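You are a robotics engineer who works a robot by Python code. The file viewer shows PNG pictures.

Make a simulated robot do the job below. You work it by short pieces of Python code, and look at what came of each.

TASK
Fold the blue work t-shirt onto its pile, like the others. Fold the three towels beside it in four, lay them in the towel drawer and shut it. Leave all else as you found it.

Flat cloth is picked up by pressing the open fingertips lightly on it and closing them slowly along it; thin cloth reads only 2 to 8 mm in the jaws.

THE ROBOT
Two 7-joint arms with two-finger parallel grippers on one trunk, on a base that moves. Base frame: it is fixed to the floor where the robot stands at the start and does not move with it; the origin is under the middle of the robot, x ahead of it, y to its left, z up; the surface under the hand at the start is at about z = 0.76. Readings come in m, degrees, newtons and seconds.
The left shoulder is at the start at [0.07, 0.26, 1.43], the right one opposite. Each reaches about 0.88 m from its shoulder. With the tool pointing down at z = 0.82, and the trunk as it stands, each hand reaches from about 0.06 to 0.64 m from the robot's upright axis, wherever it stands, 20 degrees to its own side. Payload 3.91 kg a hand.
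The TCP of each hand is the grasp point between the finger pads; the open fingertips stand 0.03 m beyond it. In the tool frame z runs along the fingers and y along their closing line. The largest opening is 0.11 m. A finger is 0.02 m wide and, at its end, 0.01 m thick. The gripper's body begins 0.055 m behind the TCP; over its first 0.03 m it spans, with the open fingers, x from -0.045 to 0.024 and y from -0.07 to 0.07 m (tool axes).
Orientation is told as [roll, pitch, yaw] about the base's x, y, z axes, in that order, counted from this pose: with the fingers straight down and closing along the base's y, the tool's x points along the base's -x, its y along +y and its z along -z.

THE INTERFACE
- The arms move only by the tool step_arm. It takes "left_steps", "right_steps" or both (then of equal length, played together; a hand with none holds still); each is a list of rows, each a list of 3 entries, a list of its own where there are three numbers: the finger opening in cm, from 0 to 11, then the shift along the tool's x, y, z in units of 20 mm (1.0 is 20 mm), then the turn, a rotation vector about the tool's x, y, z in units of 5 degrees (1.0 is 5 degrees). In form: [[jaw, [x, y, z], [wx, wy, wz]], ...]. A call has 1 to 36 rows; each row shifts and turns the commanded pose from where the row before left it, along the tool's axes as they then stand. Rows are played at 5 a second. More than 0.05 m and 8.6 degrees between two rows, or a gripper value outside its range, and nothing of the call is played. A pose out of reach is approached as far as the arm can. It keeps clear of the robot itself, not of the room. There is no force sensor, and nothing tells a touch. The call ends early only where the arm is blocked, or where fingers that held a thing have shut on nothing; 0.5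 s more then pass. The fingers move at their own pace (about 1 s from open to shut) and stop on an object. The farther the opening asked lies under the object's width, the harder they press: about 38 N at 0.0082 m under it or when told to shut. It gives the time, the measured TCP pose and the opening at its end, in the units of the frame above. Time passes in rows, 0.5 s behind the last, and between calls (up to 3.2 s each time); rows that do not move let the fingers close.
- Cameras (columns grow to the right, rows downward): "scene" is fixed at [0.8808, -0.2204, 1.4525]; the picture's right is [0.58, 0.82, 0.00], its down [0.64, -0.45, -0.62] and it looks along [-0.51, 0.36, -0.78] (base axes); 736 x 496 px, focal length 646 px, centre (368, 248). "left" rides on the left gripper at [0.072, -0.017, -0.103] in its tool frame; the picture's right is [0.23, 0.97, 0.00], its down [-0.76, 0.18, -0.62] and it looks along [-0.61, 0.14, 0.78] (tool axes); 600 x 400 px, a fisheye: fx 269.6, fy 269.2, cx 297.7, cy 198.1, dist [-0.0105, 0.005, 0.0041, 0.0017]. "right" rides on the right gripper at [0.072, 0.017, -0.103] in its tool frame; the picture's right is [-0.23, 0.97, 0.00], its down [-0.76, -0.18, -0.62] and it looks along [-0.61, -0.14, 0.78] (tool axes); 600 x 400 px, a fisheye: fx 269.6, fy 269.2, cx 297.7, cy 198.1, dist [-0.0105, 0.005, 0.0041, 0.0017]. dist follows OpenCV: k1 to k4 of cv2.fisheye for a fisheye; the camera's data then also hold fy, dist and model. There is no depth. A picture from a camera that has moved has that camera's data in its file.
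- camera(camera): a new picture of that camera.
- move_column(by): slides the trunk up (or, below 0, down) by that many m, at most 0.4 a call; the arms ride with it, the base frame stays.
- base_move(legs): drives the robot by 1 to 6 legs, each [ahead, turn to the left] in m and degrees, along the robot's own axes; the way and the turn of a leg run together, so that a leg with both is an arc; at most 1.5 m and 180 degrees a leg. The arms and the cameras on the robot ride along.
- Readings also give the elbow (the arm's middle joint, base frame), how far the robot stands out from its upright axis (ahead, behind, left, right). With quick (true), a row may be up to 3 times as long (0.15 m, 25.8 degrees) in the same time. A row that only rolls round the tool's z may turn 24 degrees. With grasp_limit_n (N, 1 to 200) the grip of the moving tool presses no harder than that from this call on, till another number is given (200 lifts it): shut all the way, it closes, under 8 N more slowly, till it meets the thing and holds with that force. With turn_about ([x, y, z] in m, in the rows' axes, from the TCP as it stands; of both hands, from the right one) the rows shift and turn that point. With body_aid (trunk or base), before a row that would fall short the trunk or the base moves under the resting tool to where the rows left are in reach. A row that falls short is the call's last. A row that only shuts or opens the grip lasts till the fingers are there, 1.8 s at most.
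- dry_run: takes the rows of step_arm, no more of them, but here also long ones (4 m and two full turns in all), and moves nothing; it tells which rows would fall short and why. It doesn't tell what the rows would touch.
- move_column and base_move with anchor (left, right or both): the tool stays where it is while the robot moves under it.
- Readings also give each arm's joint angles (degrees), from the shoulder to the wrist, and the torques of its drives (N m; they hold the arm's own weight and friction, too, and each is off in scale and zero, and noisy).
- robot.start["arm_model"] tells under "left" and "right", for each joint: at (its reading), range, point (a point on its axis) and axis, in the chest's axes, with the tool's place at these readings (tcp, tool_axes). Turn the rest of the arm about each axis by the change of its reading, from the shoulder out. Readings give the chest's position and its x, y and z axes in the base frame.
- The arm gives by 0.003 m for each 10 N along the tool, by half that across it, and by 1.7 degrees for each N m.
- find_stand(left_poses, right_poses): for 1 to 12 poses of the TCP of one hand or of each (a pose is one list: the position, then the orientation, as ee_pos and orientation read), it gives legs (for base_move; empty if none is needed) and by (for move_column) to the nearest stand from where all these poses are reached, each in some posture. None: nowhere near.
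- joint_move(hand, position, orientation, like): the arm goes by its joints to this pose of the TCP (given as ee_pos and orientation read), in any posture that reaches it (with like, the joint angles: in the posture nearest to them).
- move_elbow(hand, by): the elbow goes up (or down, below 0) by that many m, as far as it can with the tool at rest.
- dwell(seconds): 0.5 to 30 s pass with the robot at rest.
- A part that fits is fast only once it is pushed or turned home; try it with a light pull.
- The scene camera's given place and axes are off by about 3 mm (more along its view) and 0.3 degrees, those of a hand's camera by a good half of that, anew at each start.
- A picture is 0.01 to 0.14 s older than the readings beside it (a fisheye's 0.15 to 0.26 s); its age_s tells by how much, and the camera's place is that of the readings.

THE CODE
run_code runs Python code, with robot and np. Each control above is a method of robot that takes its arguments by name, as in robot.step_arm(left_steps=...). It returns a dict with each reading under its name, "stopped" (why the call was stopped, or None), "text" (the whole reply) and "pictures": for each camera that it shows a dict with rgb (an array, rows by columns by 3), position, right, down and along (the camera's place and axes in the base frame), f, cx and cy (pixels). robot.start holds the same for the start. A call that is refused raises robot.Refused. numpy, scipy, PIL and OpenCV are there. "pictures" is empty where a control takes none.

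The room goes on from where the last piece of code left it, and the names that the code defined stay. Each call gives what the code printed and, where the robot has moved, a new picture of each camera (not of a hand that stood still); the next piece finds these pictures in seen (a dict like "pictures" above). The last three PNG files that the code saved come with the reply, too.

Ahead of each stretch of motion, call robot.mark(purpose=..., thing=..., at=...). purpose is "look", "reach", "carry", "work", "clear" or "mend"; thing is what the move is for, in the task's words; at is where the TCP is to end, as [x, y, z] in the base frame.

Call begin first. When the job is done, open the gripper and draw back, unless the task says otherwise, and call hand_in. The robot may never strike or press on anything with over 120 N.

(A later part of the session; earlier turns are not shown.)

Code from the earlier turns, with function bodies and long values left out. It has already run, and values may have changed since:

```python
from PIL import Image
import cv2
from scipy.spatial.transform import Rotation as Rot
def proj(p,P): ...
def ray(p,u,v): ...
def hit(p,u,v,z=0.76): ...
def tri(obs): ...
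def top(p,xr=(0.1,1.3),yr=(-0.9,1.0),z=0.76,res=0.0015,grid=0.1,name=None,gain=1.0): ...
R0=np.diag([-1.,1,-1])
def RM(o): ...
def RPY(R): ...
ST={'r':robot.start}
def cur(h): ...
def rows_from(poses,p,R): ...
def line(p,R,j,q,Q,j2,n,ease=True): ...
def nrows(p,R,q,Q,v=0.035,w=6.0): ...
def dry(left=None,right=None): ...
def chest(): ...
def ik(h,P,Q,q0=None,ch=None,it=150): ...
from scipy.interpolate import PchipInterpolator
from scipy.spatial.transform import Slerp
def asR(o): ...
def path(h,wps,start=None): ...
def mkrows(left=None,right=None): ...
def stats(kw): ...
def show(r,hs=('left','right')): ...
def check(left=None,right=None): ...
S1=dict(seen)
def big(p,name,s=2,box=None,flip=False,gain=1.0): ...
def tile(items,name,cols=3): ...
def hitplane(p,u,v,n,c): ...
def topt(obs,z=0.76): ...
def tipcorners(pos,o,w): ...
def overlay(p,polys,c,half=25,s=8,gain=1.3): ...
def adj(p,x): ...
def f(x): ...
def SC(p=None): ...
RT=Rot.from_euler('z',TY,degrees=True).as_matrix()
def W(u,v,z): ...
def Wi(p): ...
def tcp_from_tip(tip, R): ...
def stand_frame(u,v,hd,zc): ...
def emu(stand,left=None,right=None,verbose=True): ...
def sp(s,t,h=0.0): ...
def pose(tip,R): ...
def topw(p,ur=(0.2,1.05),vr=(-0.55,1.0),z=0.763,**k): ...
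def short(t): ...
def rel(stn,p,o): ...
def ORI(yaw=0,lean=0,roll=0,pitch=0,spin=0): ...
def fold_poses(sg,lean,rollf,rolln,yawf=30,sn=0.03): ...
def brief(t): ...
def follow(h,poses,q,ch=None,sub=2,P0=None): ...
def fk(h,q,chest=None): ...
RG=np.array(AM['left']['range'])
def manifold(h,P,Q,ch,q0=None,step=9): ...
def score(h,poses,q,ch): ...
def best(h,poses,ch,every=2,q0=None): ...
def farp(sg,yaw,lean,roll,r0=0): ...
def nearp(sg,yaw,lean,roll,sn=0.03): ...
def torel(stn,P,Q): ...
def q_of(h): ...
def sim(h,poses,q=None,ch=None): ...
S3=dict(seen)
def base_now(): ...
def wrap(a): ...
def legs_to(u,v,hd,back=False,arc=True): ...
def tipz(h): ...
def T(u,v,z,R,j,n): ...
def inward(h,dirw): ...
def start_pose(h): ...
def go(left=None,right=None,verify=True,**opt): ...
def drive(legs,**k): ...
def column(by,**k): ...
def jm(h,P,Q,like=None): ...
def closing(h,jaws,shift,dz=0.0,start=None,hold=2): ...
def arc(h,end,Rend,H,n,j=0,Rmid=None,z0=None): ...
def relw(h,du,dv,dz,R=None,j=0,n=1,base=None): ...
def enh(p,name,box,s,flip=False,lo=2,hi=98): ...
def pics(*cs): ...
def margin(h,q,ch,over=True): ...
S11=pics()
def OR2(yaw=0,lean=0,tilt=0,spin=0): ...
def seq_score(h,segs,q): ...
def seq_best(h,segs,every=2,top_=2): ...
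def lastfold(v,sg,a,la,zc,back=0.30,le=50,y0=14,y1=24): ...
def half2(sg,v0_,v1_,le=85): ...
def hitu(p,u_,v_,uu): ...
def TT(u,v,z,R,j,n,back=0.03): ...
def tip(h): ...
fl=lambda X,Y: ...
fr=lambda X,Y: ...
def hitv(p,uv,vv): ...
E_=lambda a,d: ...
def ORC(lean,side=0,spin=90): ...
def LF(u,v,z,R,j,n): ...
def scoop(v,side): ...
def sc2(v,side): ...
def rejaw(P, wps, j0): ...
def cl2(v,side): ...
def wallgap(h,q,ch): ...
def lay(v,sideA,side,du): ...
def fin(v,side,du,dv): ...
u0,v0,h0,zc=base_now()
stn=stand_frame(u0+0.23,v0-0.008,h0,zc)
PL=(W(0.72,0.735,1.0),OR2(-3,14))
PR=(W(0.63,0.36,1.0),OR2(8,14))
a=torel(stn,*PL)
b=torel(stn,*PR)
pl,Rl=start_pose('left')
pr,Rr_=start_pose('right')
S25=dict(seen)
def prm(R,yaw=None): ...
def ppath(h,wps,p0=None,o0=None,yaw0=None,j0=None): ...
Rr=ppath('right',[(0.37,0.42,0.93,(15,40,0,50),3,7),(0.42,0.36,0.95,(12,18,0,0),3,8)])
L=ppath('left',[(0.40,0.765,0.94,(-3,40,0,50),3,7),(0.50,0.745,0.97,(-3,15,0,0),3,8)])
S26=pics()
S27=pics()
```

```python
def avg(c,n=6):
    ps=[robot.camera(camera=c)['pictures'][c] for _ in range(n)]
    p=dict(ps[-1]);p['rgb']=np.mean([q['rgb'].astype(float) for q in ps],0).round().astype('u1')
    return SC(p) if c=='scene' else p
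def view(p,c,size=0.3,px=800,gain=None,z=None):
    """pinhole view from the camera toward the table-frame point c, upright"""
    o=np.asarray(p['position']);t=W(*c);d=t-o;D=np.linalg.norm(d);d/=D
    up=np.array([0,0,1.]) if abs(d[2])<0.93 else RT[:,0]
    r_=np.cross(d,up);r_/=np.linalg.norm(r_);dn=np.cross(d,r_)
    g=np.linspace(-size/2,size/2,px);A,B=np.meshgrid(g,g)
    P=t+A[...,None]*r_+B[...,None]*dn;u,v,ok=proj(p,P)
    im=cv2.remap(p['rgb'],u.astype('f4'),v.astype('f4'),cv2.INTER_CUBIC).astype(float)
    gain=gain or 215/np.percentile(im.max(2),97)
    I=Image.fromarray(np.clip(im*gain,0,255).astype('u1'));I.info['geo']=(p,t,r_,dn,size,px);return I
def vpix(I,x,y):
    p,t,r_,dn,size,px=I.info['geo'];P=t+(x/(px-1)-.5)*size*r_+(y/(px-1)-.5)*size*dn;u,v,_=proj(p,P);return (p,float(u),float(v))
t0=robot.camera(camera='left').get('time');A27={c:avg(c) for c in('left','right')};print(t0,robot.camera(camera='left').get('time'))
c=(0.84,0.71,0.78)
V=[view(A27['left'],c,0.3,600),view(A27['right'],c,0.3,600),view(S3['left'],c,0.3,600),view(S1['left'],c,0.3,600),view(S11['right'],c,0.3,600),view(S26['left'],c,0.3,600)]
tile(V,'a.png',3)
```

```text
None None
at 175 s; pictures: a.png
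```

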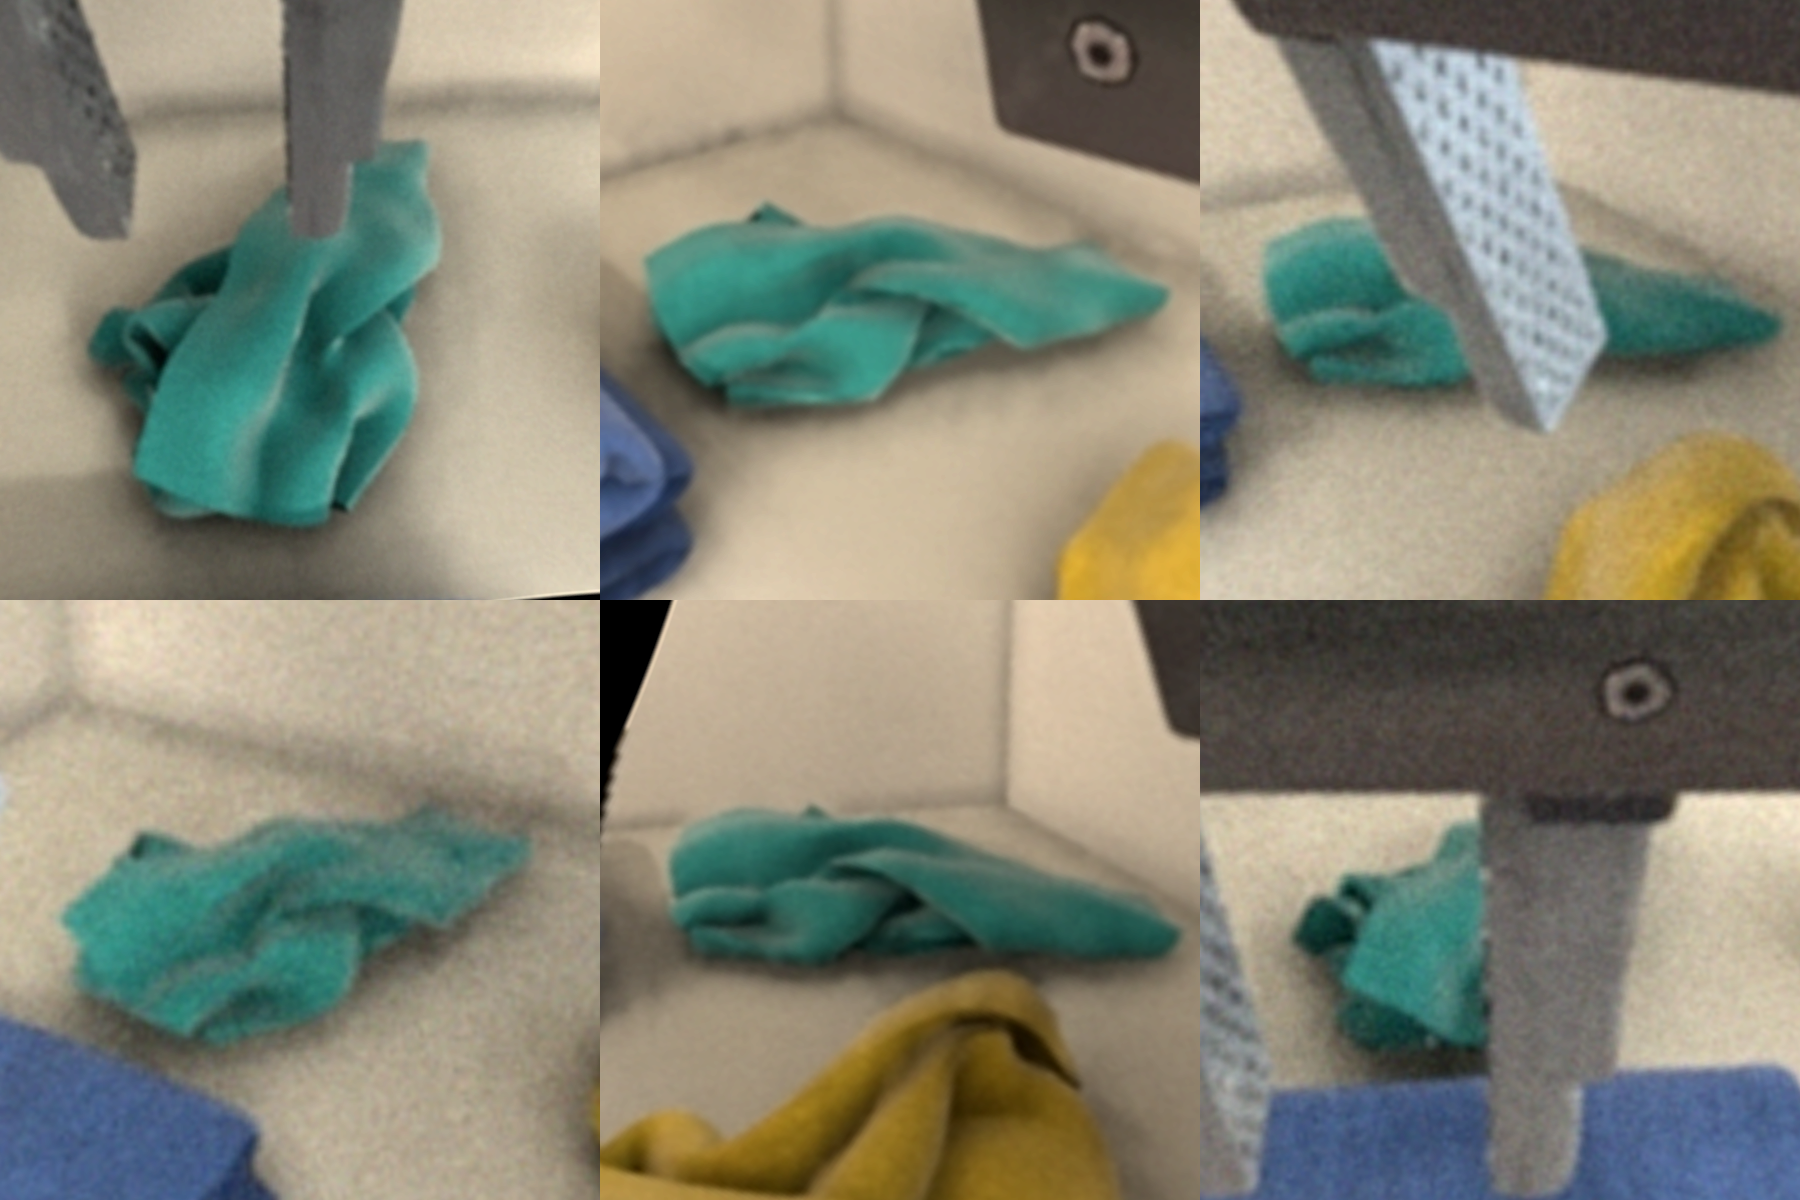

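```python
def vtri(*obs):
    X,res=tri([vpix(*o) for o in obs]);return Wi(X),np.round(res,4)
print('near-left',vtri((V[0],137,470),(V[1],47,258),(V[2],66,245),(V[5],143,375)))
print('far tip',vtri((V[0],425,142),(V[1],568,292),(V[4],580,332)))
print('right kink',vtri((V[0],438,262),(V[1],425,348)))
print('near-right',vtri((V[0],345,510),(V[1],128,402)))
L=ppath('left',[(0.745,0.745,0.885,(-3,12,0,0),6,6)],yaw0=-3)
sim('left',L)
if check(L,None):
    robot.mark(purpose='reach',thing='teal towel',at=[float(a) for a in L[-1][0]])
    go(L,None);A28=avg('left',10)
    view(A28,(0.80,0.735,0.79),0.24,1100).save('a.png')
```

```text
near-left (array([0.7431, 0.7799, 0.8073]), array([0.0008, 0.0025, 0.0035, 0.0028]))
far tip (array([0.9506, 0.6282, 0.7787]), array([0.0006, 0.0008, 0.0008]))
right kink (array([0.8564, 0.6374, 0.781 ]), array([0.0015, 0.0015]))
near-right (array([0.732 , 0.6982, 0.7738]), array([0.0011, 0.0011]))
left margin 13.7 j2 at 0 / 6 end [ 29.7   0.2  -5.8  63.9 -14.9 -81.3  19. ] elbow [0.453 0.771 1.113] min elbow z 1.101
{'left_steps': (6, np.float64(0.0149), np.float64(0.6))}
every row is in reach
left err mm [ 2.7  0.1 -2.2]
left [0.7941, 0.6893, 0.9121] [0.2, -11.9, -7.3] w 0.0597 q [29.6, 0.3, -6.0, 64.0, -14.5, -81.2, 18.6] elb [0.455, 0.771, 1.112]
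t 176.5 stopped None base [0.1466, 0.545, -5.9] chest [0.1473, 0.5432, 1.4258]
at 177 s; pictures: scene, right, left, a.png
```

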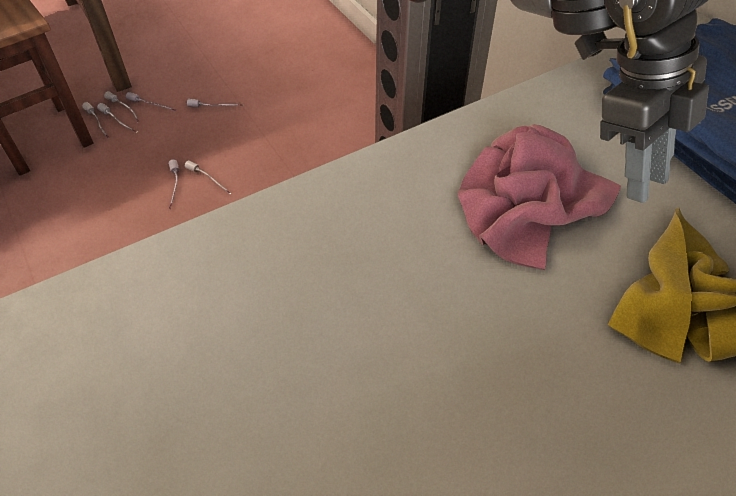

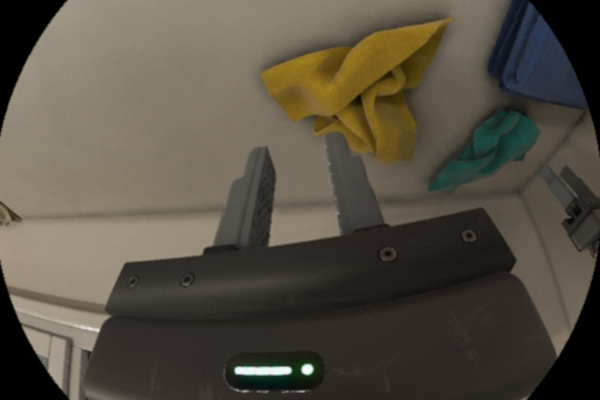

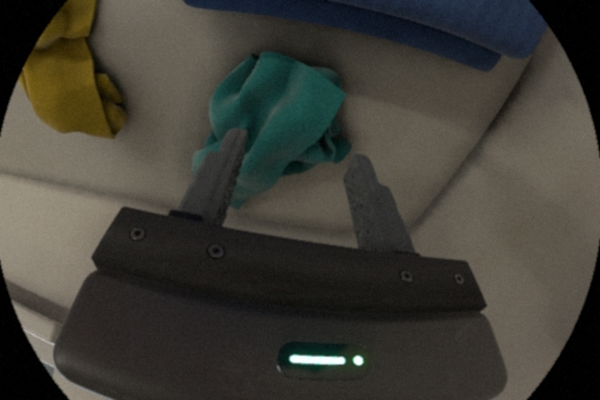

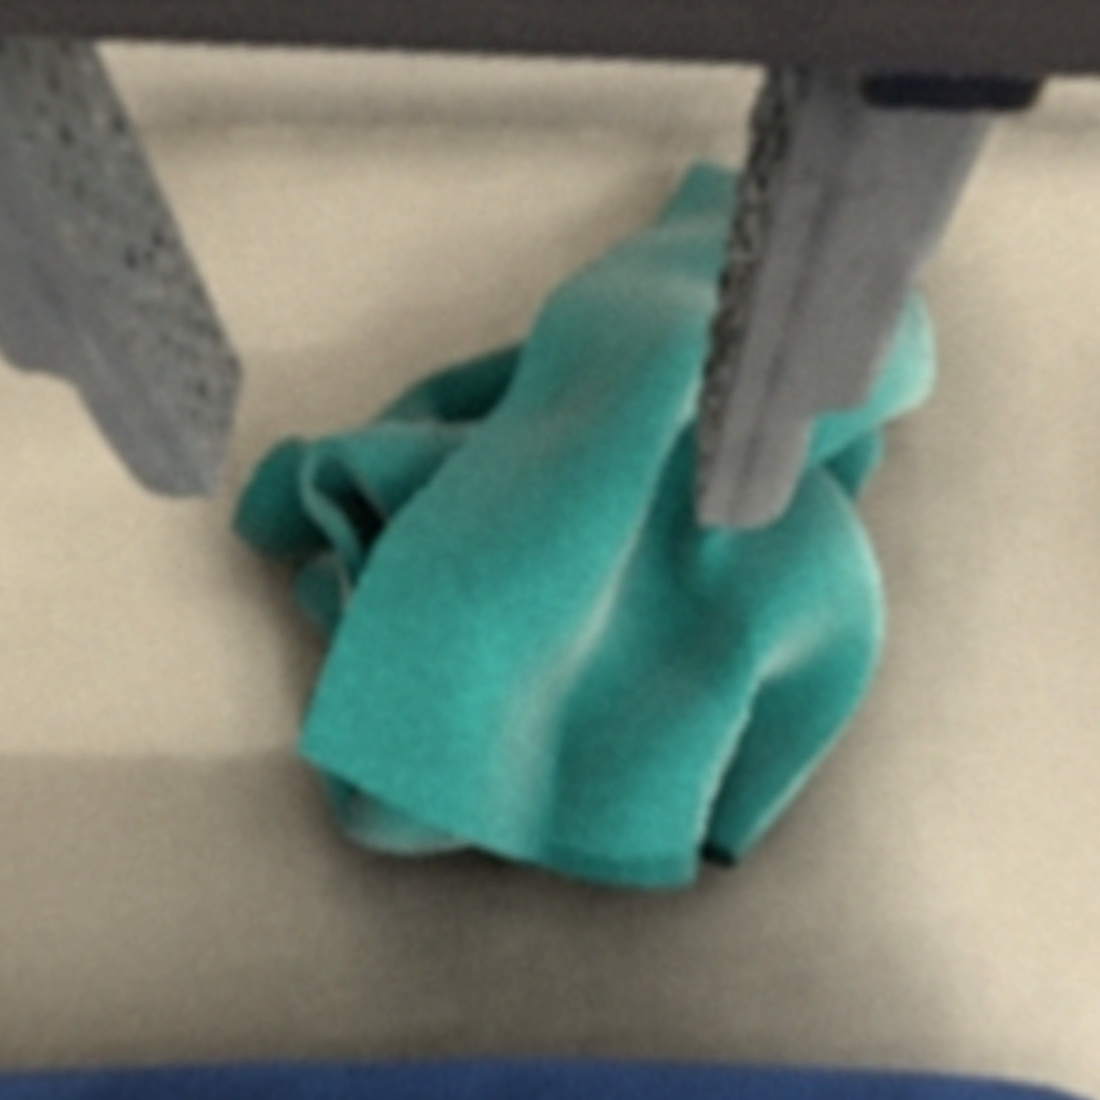

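```python
A28r=avg('right',10)
c=(0.77,0.745,0.795)
V=[view(A28,c,0.16,600),view(A27['left'],c,0.16,600),view(A28r,c,0.16,600),view(S26['left'],c,0.16,600),view(S11['right'],c,0.16,600),view(S25['left'],c,0.16,600)]
tile(V,'a.png',3)
```

```text
at 177 s; pictures: a.png
```

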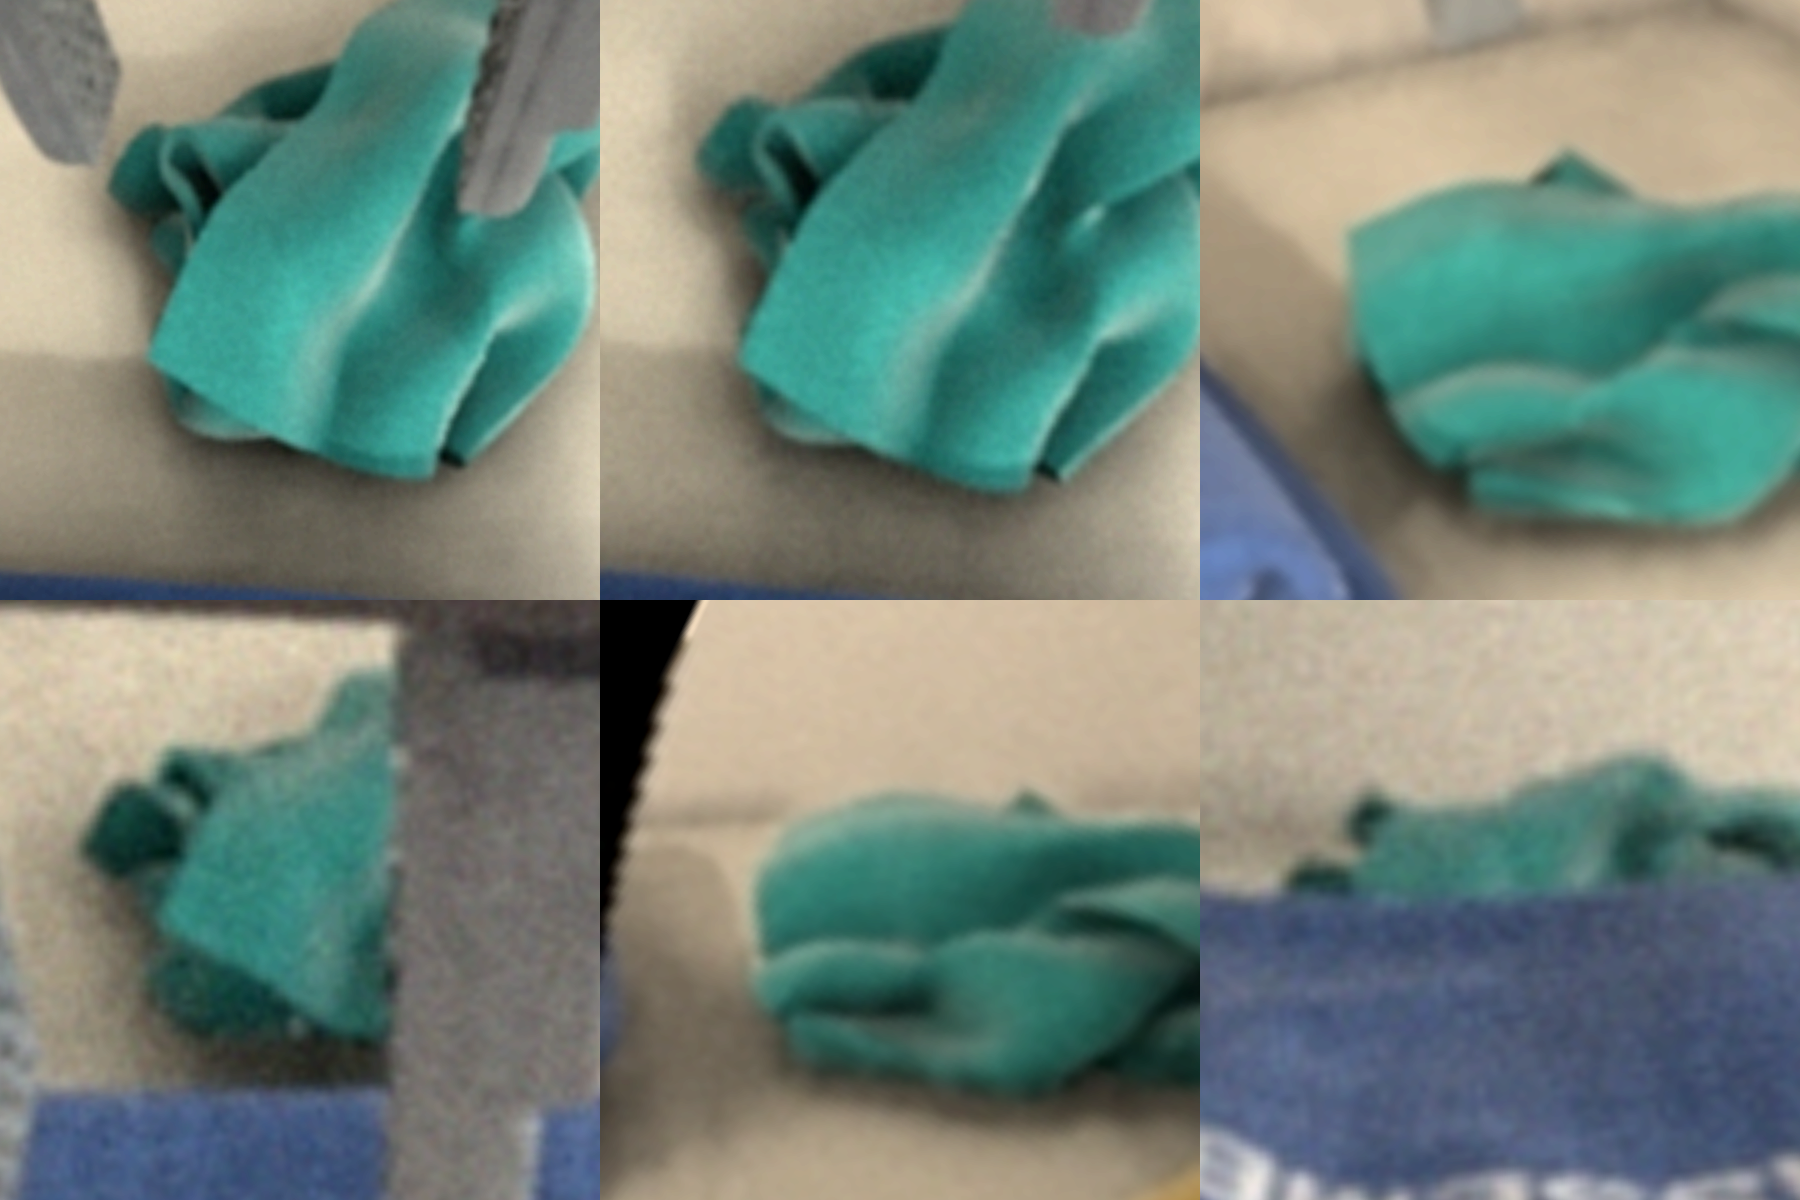

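```python
print(vtri((V[0],150,357),(V[1],142,360),(V[2],148,237),(V[3],163,317)))
o=(-8,22,-24,0)
z_=RT.T@OR2(*o)[:,2];g=np.array([0.757,0.760,0.794])
s1=stand_frame(*base_now()[:3],1.385)
robot.mark(purpose='reach',thing='teal towel, a corner',at=[float(a) for a in W(*(g-0.03*z_))])
column(-0.04)
L=ppath('left',[(*(g-0.035*z_),o,4.6,5),(*g,o,4.6,4)],yaw0=-3)
sim('left',L);print('wall',min(wallgap('left',o_[0],chest()) for o_ in follow('left',L,q_of('left'))))
if check(L,None):
    go(L,None);A=avg('left',5);B=avg('right',5)
    tile([view(A,g,0.13,800),view(B,g,0.13,800)],'a.png',2)
```

```text
(array([0.7426, 0.7791, 0.8075]), array([0.0007, 0.002 , 0.0015, 0.0018]))
chest z 1.3863 stopped None
left margin 10.8 j2 at 2 / 9 end [ 31.6  -2.5  31.9  46.7 -31.4 -63.4  -0. ] elbow [0.463 0.771 1.078] min elbow z 1.064
wall 0.02960719329380901
{'left_steps': (9, np.float64(0.0148), np.float64(8.0))}
every row is in reach
left err mm [-0.6 -0.1 -1.1]
left [0.8014, 0.7159, 0.8183] [-25.6, -19.9, -2.6] w 0.0456 q [31.4, -2.7, 31.8, 47.1, -31.2, -63.5, 0.1] elb [0.461, 0.77, 1.077]
t 180.0 stopped None base [0.1466, 0.545, -5.9] chest [0.1469, 0.5432, 1.3863]
at 180 s; pictures: scene, right, left, a.png
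```

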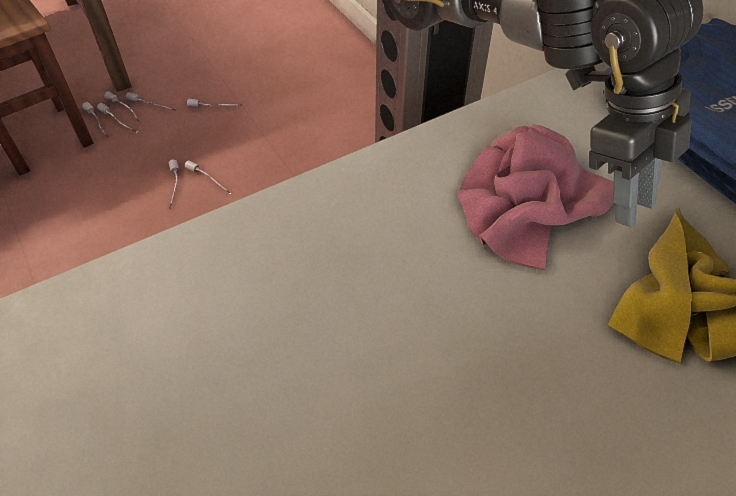

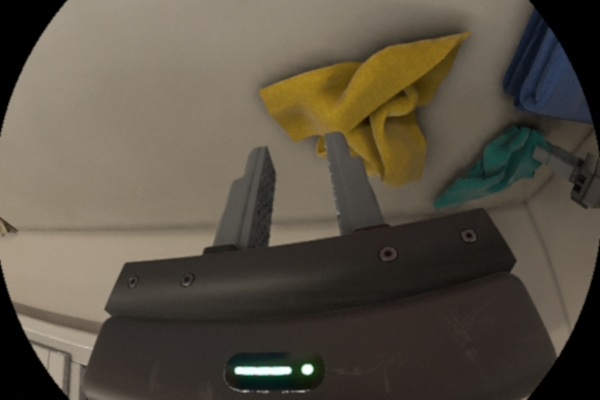

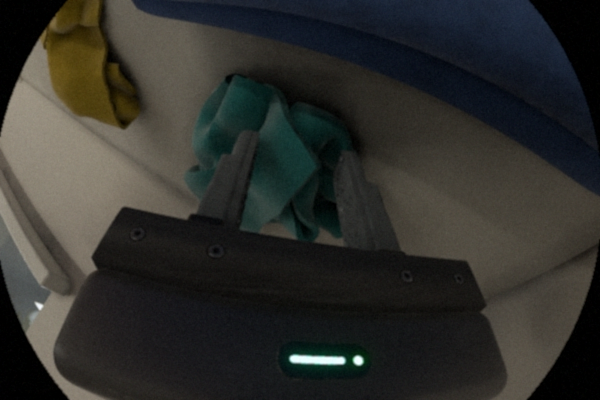

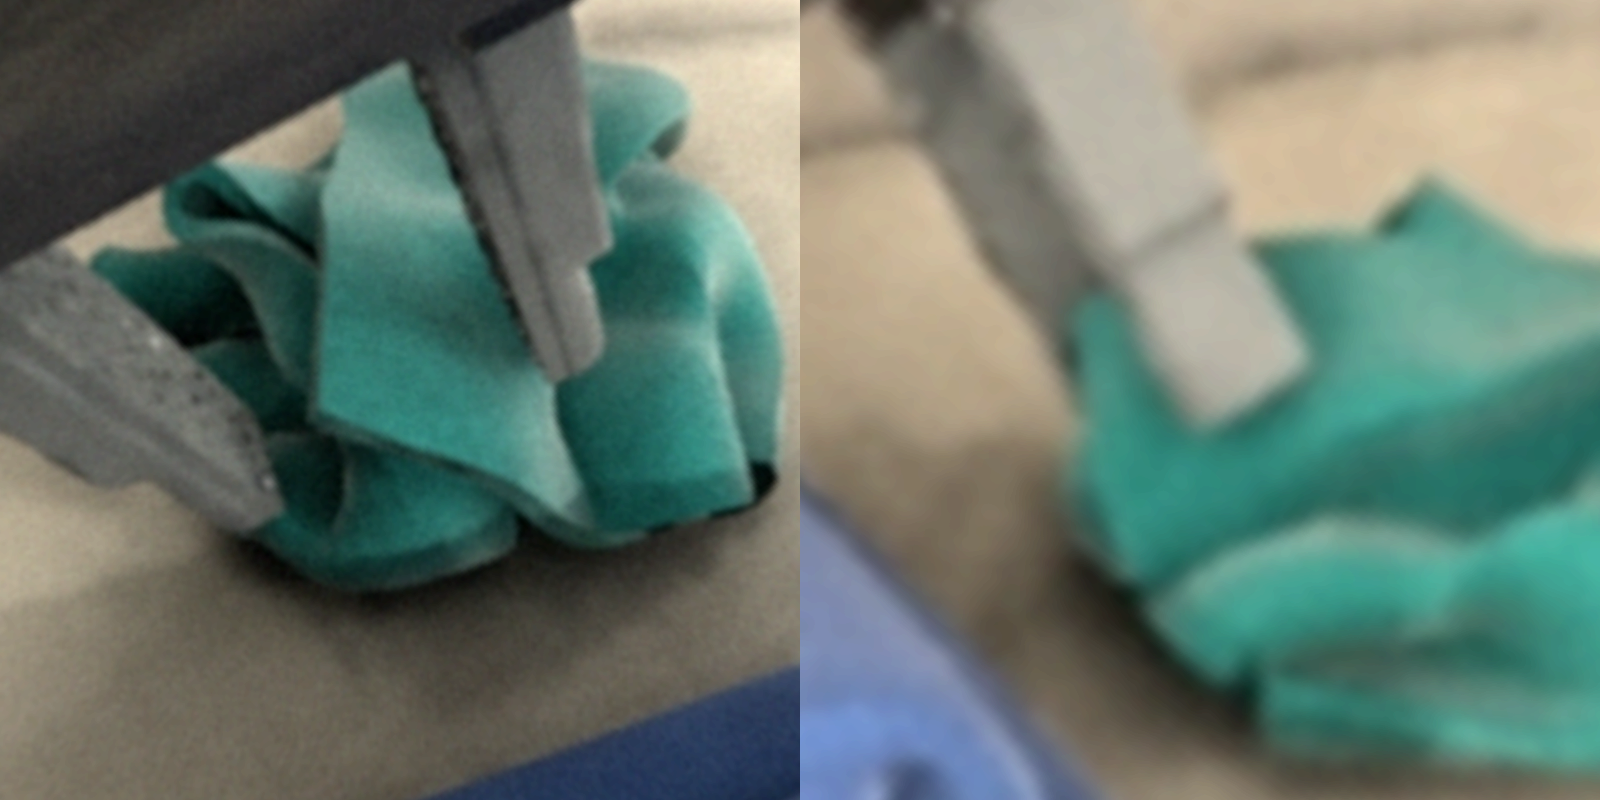

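```python
R=start_pose('left')[1]
r=go(closing('left',[3.6,2.6,1.7,0.8,0],R[:,2]*0.004-R[:,1]*0.002),None)
A=avg('left',5);view(A,g,0.13,700).save('a.png')
```

```text
left err mm [-0.3  0.5 -1.1]
left [0.8025, 0.7129, 0.8157] [-25.6, -19.9, -2.5] w 0.0065 q [31.7, -2.6, 31.2, 45.9, -30.4, -62.6, -0.2] elb [0.463, 0.771, 1.078]
t 187.2 stopped None base [0.1466, 0.545, -5.9] chest [0.1469, 0.5432, 1.3863]
at 187 s; pictures: scene, left, a.png
```

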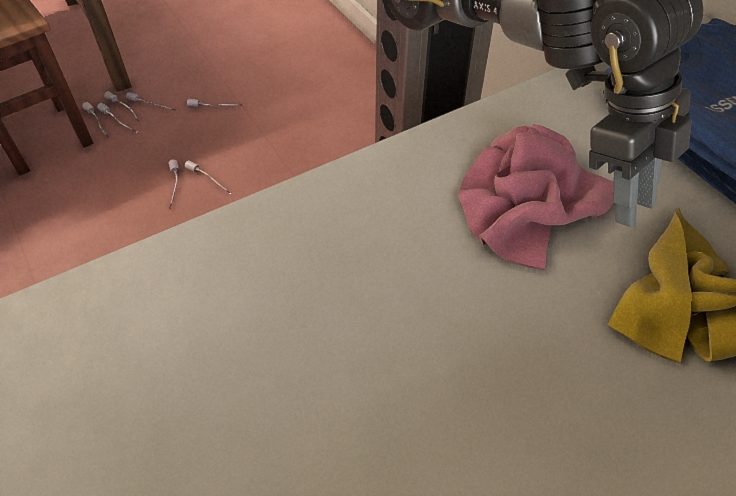

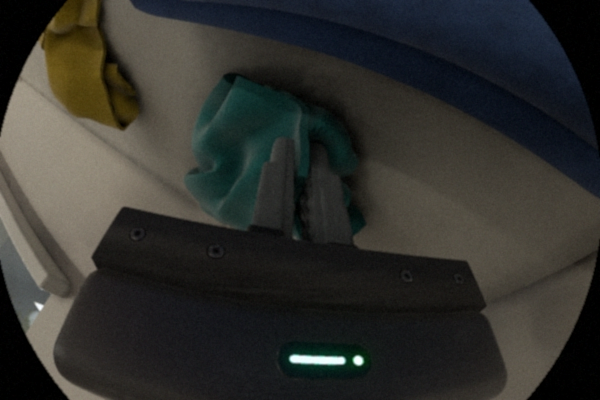

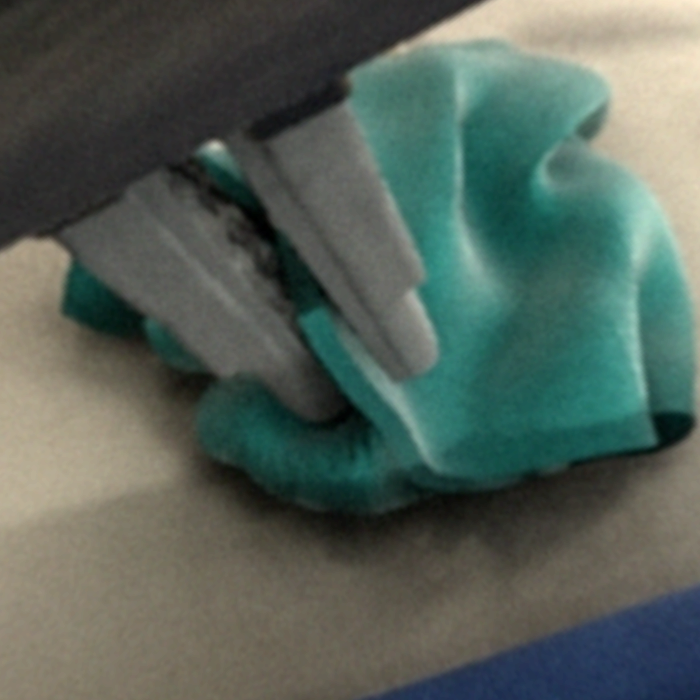

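```python
L=ppath('left',[(0.765,0.755,0.88,(-8,28,-15,0),0,4),(0.78,0.73,1.05,(-8,50,0,0),0,7),(0.73,0.70,1.27,(-10,78,0,0),0,9)],yaw0=-8)
Rr=ppath('right',[(0.55,0.38,1.0,(35,45,0,0),3,20)])
sim('left',L);sim('right',Rr);print('wall',min(wallgap('left',o_[0],chest()) for o_ in follow('left',L,q_of('left'))))
if check(L,Rr):
    robot.mark(purpose='carry',thing='teal towel, to the free part of the table',at=[float(a) for a in L[-1][0]])
    go(L,Rr)
```

```text
left margin 7.8 j2 at 4 / 20 end [ 44.4  32.1 -55.8 130.5  35.3 -77.   23.3] elbow [0.507 0.948 1.16 ] min elbow z 1.043
right margin -6.0 j2 at 10 / 20 end [  -0.3  -22.     3.7  131.8   53.2 -101.8  -97.1] elbow [0.233 0.413 1.035] min elbow z 1.018
wall -0.07223513291054862
{'left_steps': (20, np.float64(0.0252), np.float64(4.3)), 'right_steps': (20, np.float64(0.007), np.float64(1.8))}
every row is in reach
left err mm [ 13.6   2.1 -25.7]
right err mm [ 6.3 -0.5 -4.5]
left [0.7645, 0.654, 1.2505] [-2.4, -74.0, -11.2] w 0.0065 q [31.6, 20.3, -33.3, 127.3, 13.5, -77.0, 22.4] elb [0.465, 0.888, 1.092]
right [0.5644, 0.3273, 1.0167] [-0.2, -43.6, 29.7] w 0.03 q [1.2, -7.9, -12.2, 130.5, 72.2, -100.4, -94.2] elb [0.233, 0.332, 1.012]
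t 193.0 stopped stopped in row 20 (left hand): the arm was blocked; the commanded pose is now the measured one base [0.1466, 0.545, -5.9] chest [0.1475, 0.5435, 1.3856]
time: 193.0
left_ee_pos: [0.7645, 0.654, 1.2505]
left_orientation: [-2.4, -74.0, -11.2]
left_gripper_width: 0.0065
left_joint angles: [31.6, 20.3, -33.3, 127.3, 13.5, -77.0, 22.4]
left_joint torques: [16.25, 1.89, 3.86, 6.31, 0.35, 1.06, -0.1]
left_elbow: [0.465, 0.888, 1.092]
right_ee_pos: [0.5644, 0.3273, 1.0167]
right_orientation: [-0.2, -43.6, 29.7]
right_gripper_width: 0.03
right_joint angles: [1.2, -7.9, -12.2, 130.5, 72.2, -100.4, -94.2]
right_joint torques: [8.38, -2.59, 1.0, 5.69, -0.82, -0.01, -0.28]
right_elbow: [0.233, 0.332, 1.012]
left joints allow a turn about the tool's z of: [350.0, -110.0]
right joints allow a turn about the tool's z of: [260.0, -70.0]
trunk travel left (down, up): [-0.896, 0.044]
robot x, y, heading: [0.1466, 0.545, -5.9]
stands out: [0.64, 0.28, 0.45, 0.32]
chest position: [0.1475, 0.5435, 1.3856]
chest axes: [[0.9947, -0.1031, -0.0006], [0.1031, 0.9947, -0.0003], [0.0006, 0.0002, 1.0]]
stopped in row 20 (left hand): the arm was blocked; the commanded pose is now the measured one
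left command reset to reading
right command reset to reading
at 193 s; pictures: scene, right, left
```

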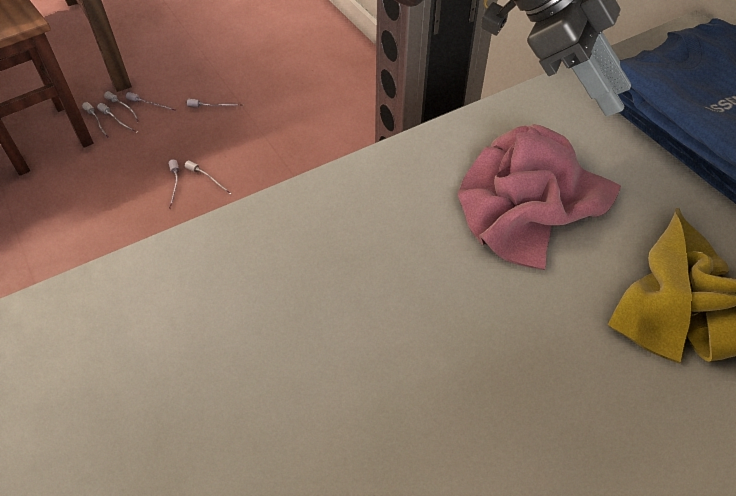

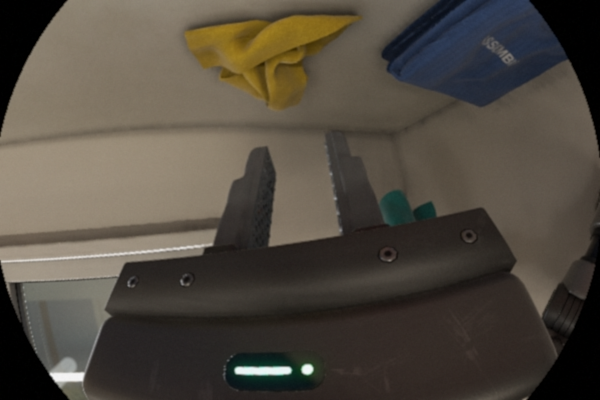

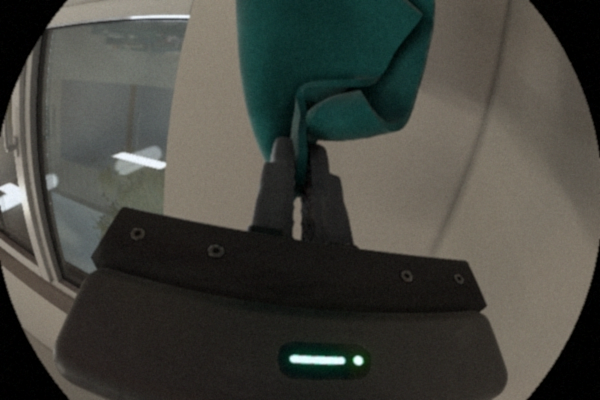

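```python
import inspect, time
P0=pics()
from PIL import Image
for c in P0: Image.fromarray(P0[c]['rgb']).save(f'/tmp/n_{c}.png')
```

```text
at 196 s; pictures: n_scene.png, n_left.png, n_right.png
```

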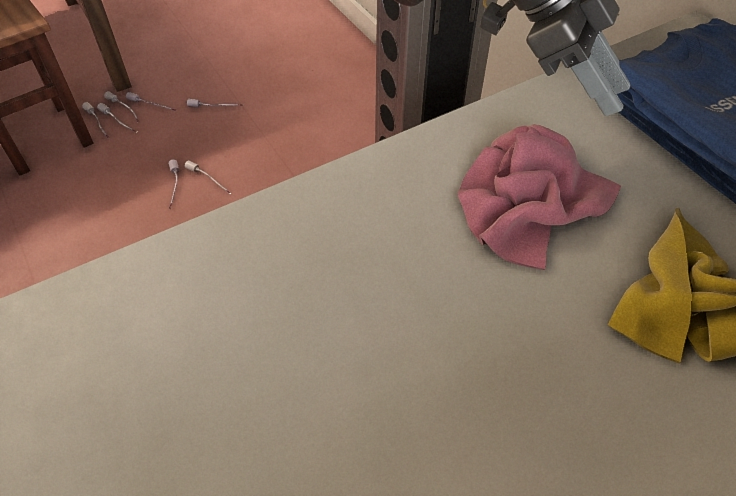

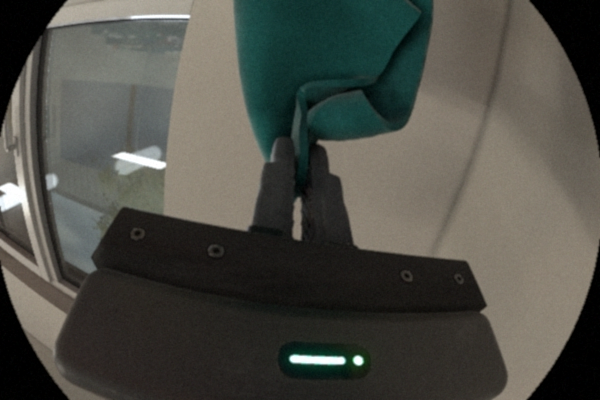

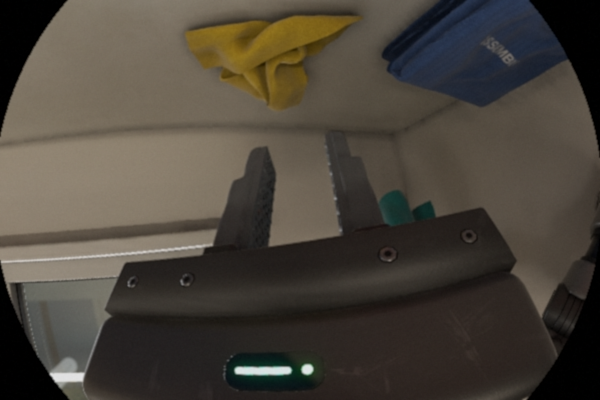

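```python
r=ST['r'];show(r)
ch=chest();print(base_now())
for h in('left','right'):
    p,R,pts,_=fk(h,q_of(h));print(h,np.round(pts,3),np.round(p,3),'tip',np.round(tip(h),3),np.round(prm(cur(h)[1]),1))
print(wallgap('left',q_of('left'),ch))
print(RG)
big(P0['left'],'/tmp/a.png',s=3,box=(180,0,480,220),flip=True,gain=1.6)
print(r['text'])
```

```text
left [0.7645, 0.654, 1.2505] [-2.4, -74.0, -11.2] w 0.0065 q [31.6, 20.3, -33.3, 127.3, 13.5, -77.0, 22.4] elb [0.465, 0.888, 1.092]
right [0.5644, 0.3273, 1.0167] [-0.2, -43.6, 29.7] w 0.03 q [1.2, -7.9, -12.2, 130.5, 72.2, -100.4, -94.2] elb [0.233, 0.332, 1.012]
t 193.0 stopped stopped in row 20 (left hand): the arm was blocked; the commanded pose is now the measured one base [0.1466, 0.545, -5.9] chest [0.1475, 0.5435, 1.3856]
(np.float64(0.10729892525173974), np.float64(0.5528430524478186), np.float64(-1.7175391133586464), np.float64(1.3856))
left [[ 0.07   0.188  0.   ]
 [ 0.07   0.26   0.   ]
 [ 0.126  0.299 -0.091]
 [ 0.281  0.375 -0.294]
 [ 0.389  0.23  -0.145]
 [ 0.421  0.198 -0.082]
 [ 0.473  0.191 -0.097]] [ 0.602  0.173 -0.134] tip [0.743 0.703 1.242] [-9.5 74.   0.   0.7]
right [[ 0.07  -0.188  0.   ]
 [ 0.07  -0.26   0.   ]
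 [ 0.072 -0.245 -0.112]
 [ 0.108 -0.202 -0.373]
 [ 0.297 -0.178 -0.237]
 [ 0.33  -0.248 -0.231]
 [ 0.361 -0.226 -0.271]] [ 0.437 -0.172 -0.369] tip [0.556 0.379 0.995] [33.6 43.6  0.   0.2]
-0.009601246429996935
[[ -66.  170.]
 [ -23.  147.]
 [-147.  147.]
 [   2.  144.]
 [ -84.   84.]
 [-115.  115.]
 [-172.  172.]]
time: 193.0
left_ee_pos: [0.7645, 0.654, 1.2505]
left_orientation: [-2.4, -74.0, -11.2]
left_gripper_width: 0.0065
left_joint angles: [31.6, 20.3, -33.3, 127.3, 13.5, -77.0, 22.4]
left_joint torques: [16.25, 1.89, 3.86, 6.31, 0.35, 1.06, -0.1]
left_elbow: [0.465, 0.888, 1.092]
right_ee_pos: [0.5644, 0.3273, 1.0167]
right_orientation: [-0.2, -43.6, 29.7]
right_gripper_width: 0.03
right_joint angles: [1.2, -7.9, -12.2, 130.5, 72.2, -100.4, -94.2]
right_joint torques: [8.38, -2.59, 1.0, 5.69, -0.82, -0.01, -0.28]
right_elbow: [0.233, 0.332, 1.012]
left joints allow a turn about the tool's z of: [350.0, -110.0]
right joints allow a turn about the tool's z of: [260.0, -70.0]
trunk travel left (down, up): [-0.896, 0.044]
robot x, y, heading: [0.1466, 0.545, -5.9]
stands out: [0.64, 0.28, 0.45, 0.32]
chest position: [0.1475, 0.5435, 1.3856]
chest axes: [[0.9947, -0.1031, -0.0006], [0.1031, 0.9947, -0.0003], [0.0006, 0.0002, 1.0]]
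stopped in row 20 (left hand): the arm was blocked; the commanded pose is now the measured one
at 196 s; pictures: a.png
```

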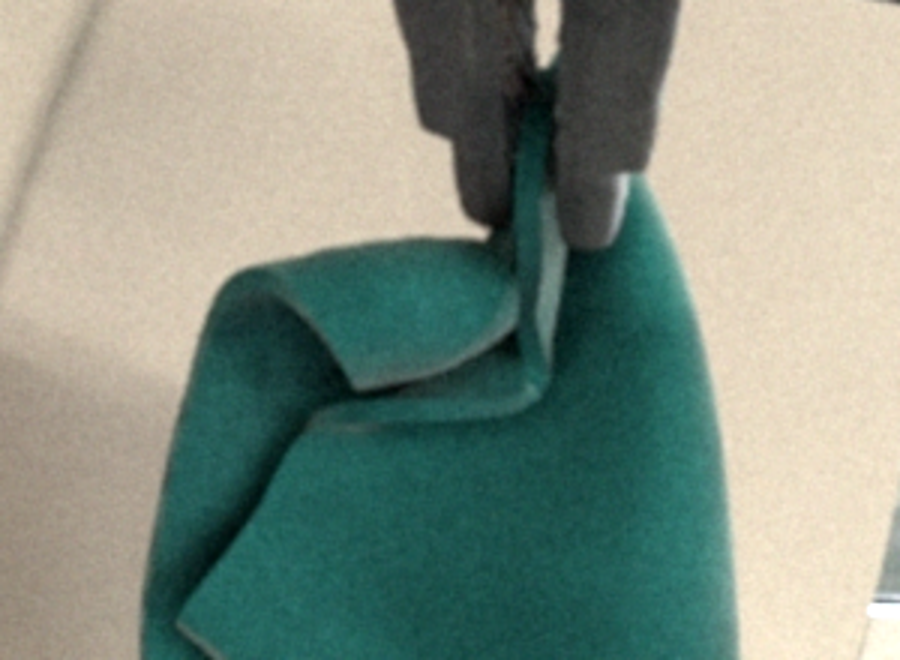

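```python
def simlegs(legs,st=None):
    u,v,h=st if st is not None else base_now()[:3];out=[]
    for d,a in legs:
        for i in range(20):
            hm=np.radians(h+a/40);u+=d/20*np.cos(hm);v+=d/20*np.sin(hm);h+=a/20;out.append((u,v,h))
    return np.array(out)
def pts_on(tr,xy):
    c,s=np.cos(np.radians(tr[:,2])),np.sin(np.radians(tr[:,2]));return np.c_[tr[:,0]+c*xy[0]-s*xy[1],tr[:,1]+s*xy[0]+c*xy[1]]
legs=[[-0.16,-40],[0,-48],[0.53,0],[0.14,90]]
tr=simlegs(legs);print(tr[19::20].round(3))
for nm,xy in(('elb',(0.281,0.375)),('colFL',(-0.05,0.1)),('colRL',(-0.25,0.1)),('hand',(0.63,0.17)),('rhand',(0.46,-0.17))):
    P=pts_on(tr,xy);print(nm,P.min(0).round(3),P.max(0).round(3),P[0].round(3))
robot.mark(purpose='carry',thing='teal towel',at=[float(a) for a in W(0.65,0.16,1.25)])
r=drive(legs);show(r)
S30=pics()
```

```text
[[ -0.038   0.611 -41.718]
 [ -0.038   0.611 -89.718]
 [ -0.036   0.081 -89.718]
 [  0.054  -0.008   0.282]]
elb [ 0.333 -0.198] [0.454 0.909] [0.404 0.909]
colFL [-0.009  0.092] [0.064 0.719] [0.056 0.656]
colRL [-0.197  0.091] [0.063 0.88 ] [-0.144  0.669]
hand [ 0.135 -0.548] [0.739 0.682] [0.739 0.682]
rhand [-0.206 -0.446] [0.547 0.354] [0.547 0.354]
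legs [[-0.16, -40], [0, -48], [0.53, 0], [0.14, 90]] -> base(table frame) [ 0.058 -0.011  0.249  1.385] stopped None
left [0.6689, 0.1151, 1.2505] [-2.0, -74.2, -9.7] w 0.0053 q [32.2, 21.1, -35.3, 127.5, 16.6, -76.9, 21.1] elb [0.366, 0.344, 1.095]
right [0.4812, -0.217, 1.0166] [0.0, -43.7, 31.6] w 0.03 q [1.1, -8.0, -12.0, 130.6, 72.2, -100.5, -94.3] elb [0.151, -0.223, 1.012]
t 207.9 stopped None base [0.058, -0.0189, -4.0] chest [0.0574, -0.0153, 1.3853]
at 208 s; pictures: scene, right, left
```

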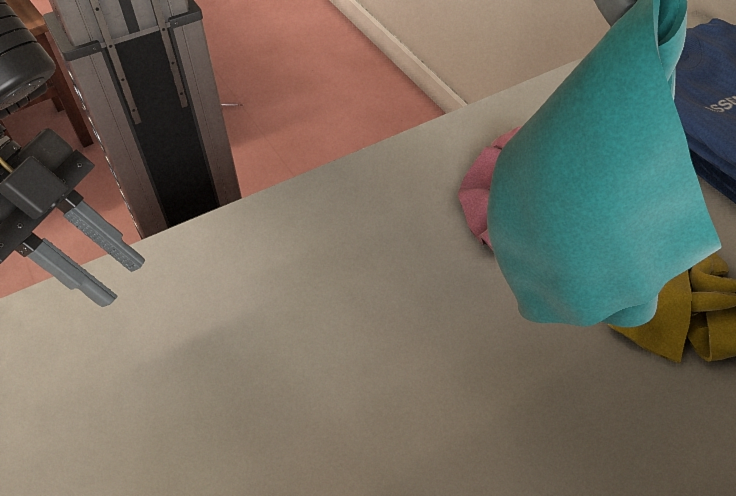

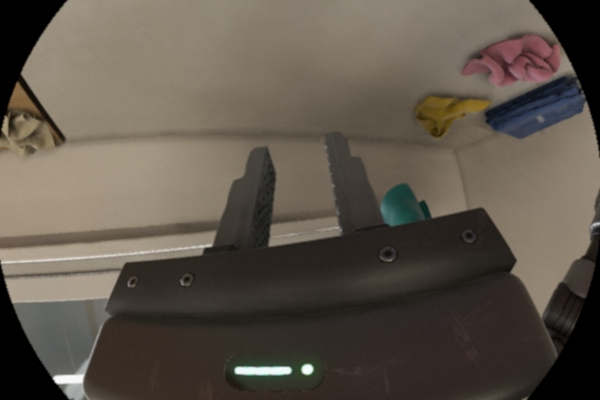

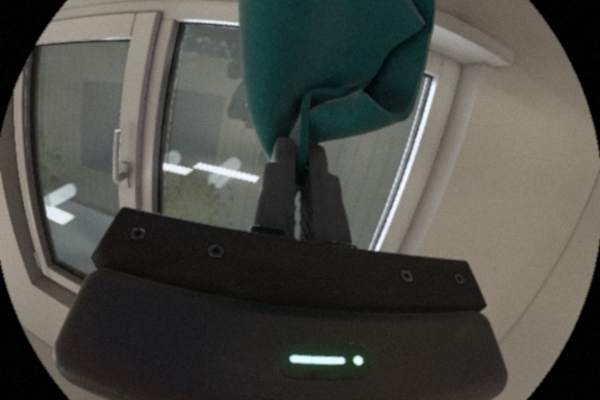

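```python
big(S30['scene'],'/tmp/a.png',s=3,box=(460,0,736,350),gain=1.3)
big(S30['left'],'/tmp/b.png',s=3,box=(180,0,480,220),flip=True,gain=2.0)
print(tip('left'),proj(S30['scene'],W(*tip('left'))))
for z in (1.15,1.1,1.05,1.0,0.95): print(z,Wi(hit(S30['scene'],720,247,z)).round(3),Wi(hit(S30['scene'],580,322,z)).round(3),Wi(hit(S30['scene'],492,200,z)).round(3))
```

```text
[0.6873 0.16   1.2423] (np.float64(642.8980016042289), np.float64(11.320248185119368), np.True_)
1.15 [0.802 0.149 1.15 ] [0.798 0.04  1.15 ] [0.701 0.055 1.15 ]
1.1 [0.787 0.2   1.1  ] [0.782 0.073 1.1  ] [0.669 0.09  1.1  ]
1.05 [0.771 0.251 1.05 ] [0.766 0.106 1.05 ] [0.637 0.126 1.05 ]
1.0 [0.756 0.301 1.   ] [0.749 0.139 1.   ] [0.605 0.161 1.   ]
0.95 [0.74  0.352 0.95 ] [0.733 0.171 0.95 ] [0.572 0.196 0.95 ]
at 208 s; pictures: a.png, b.png
```

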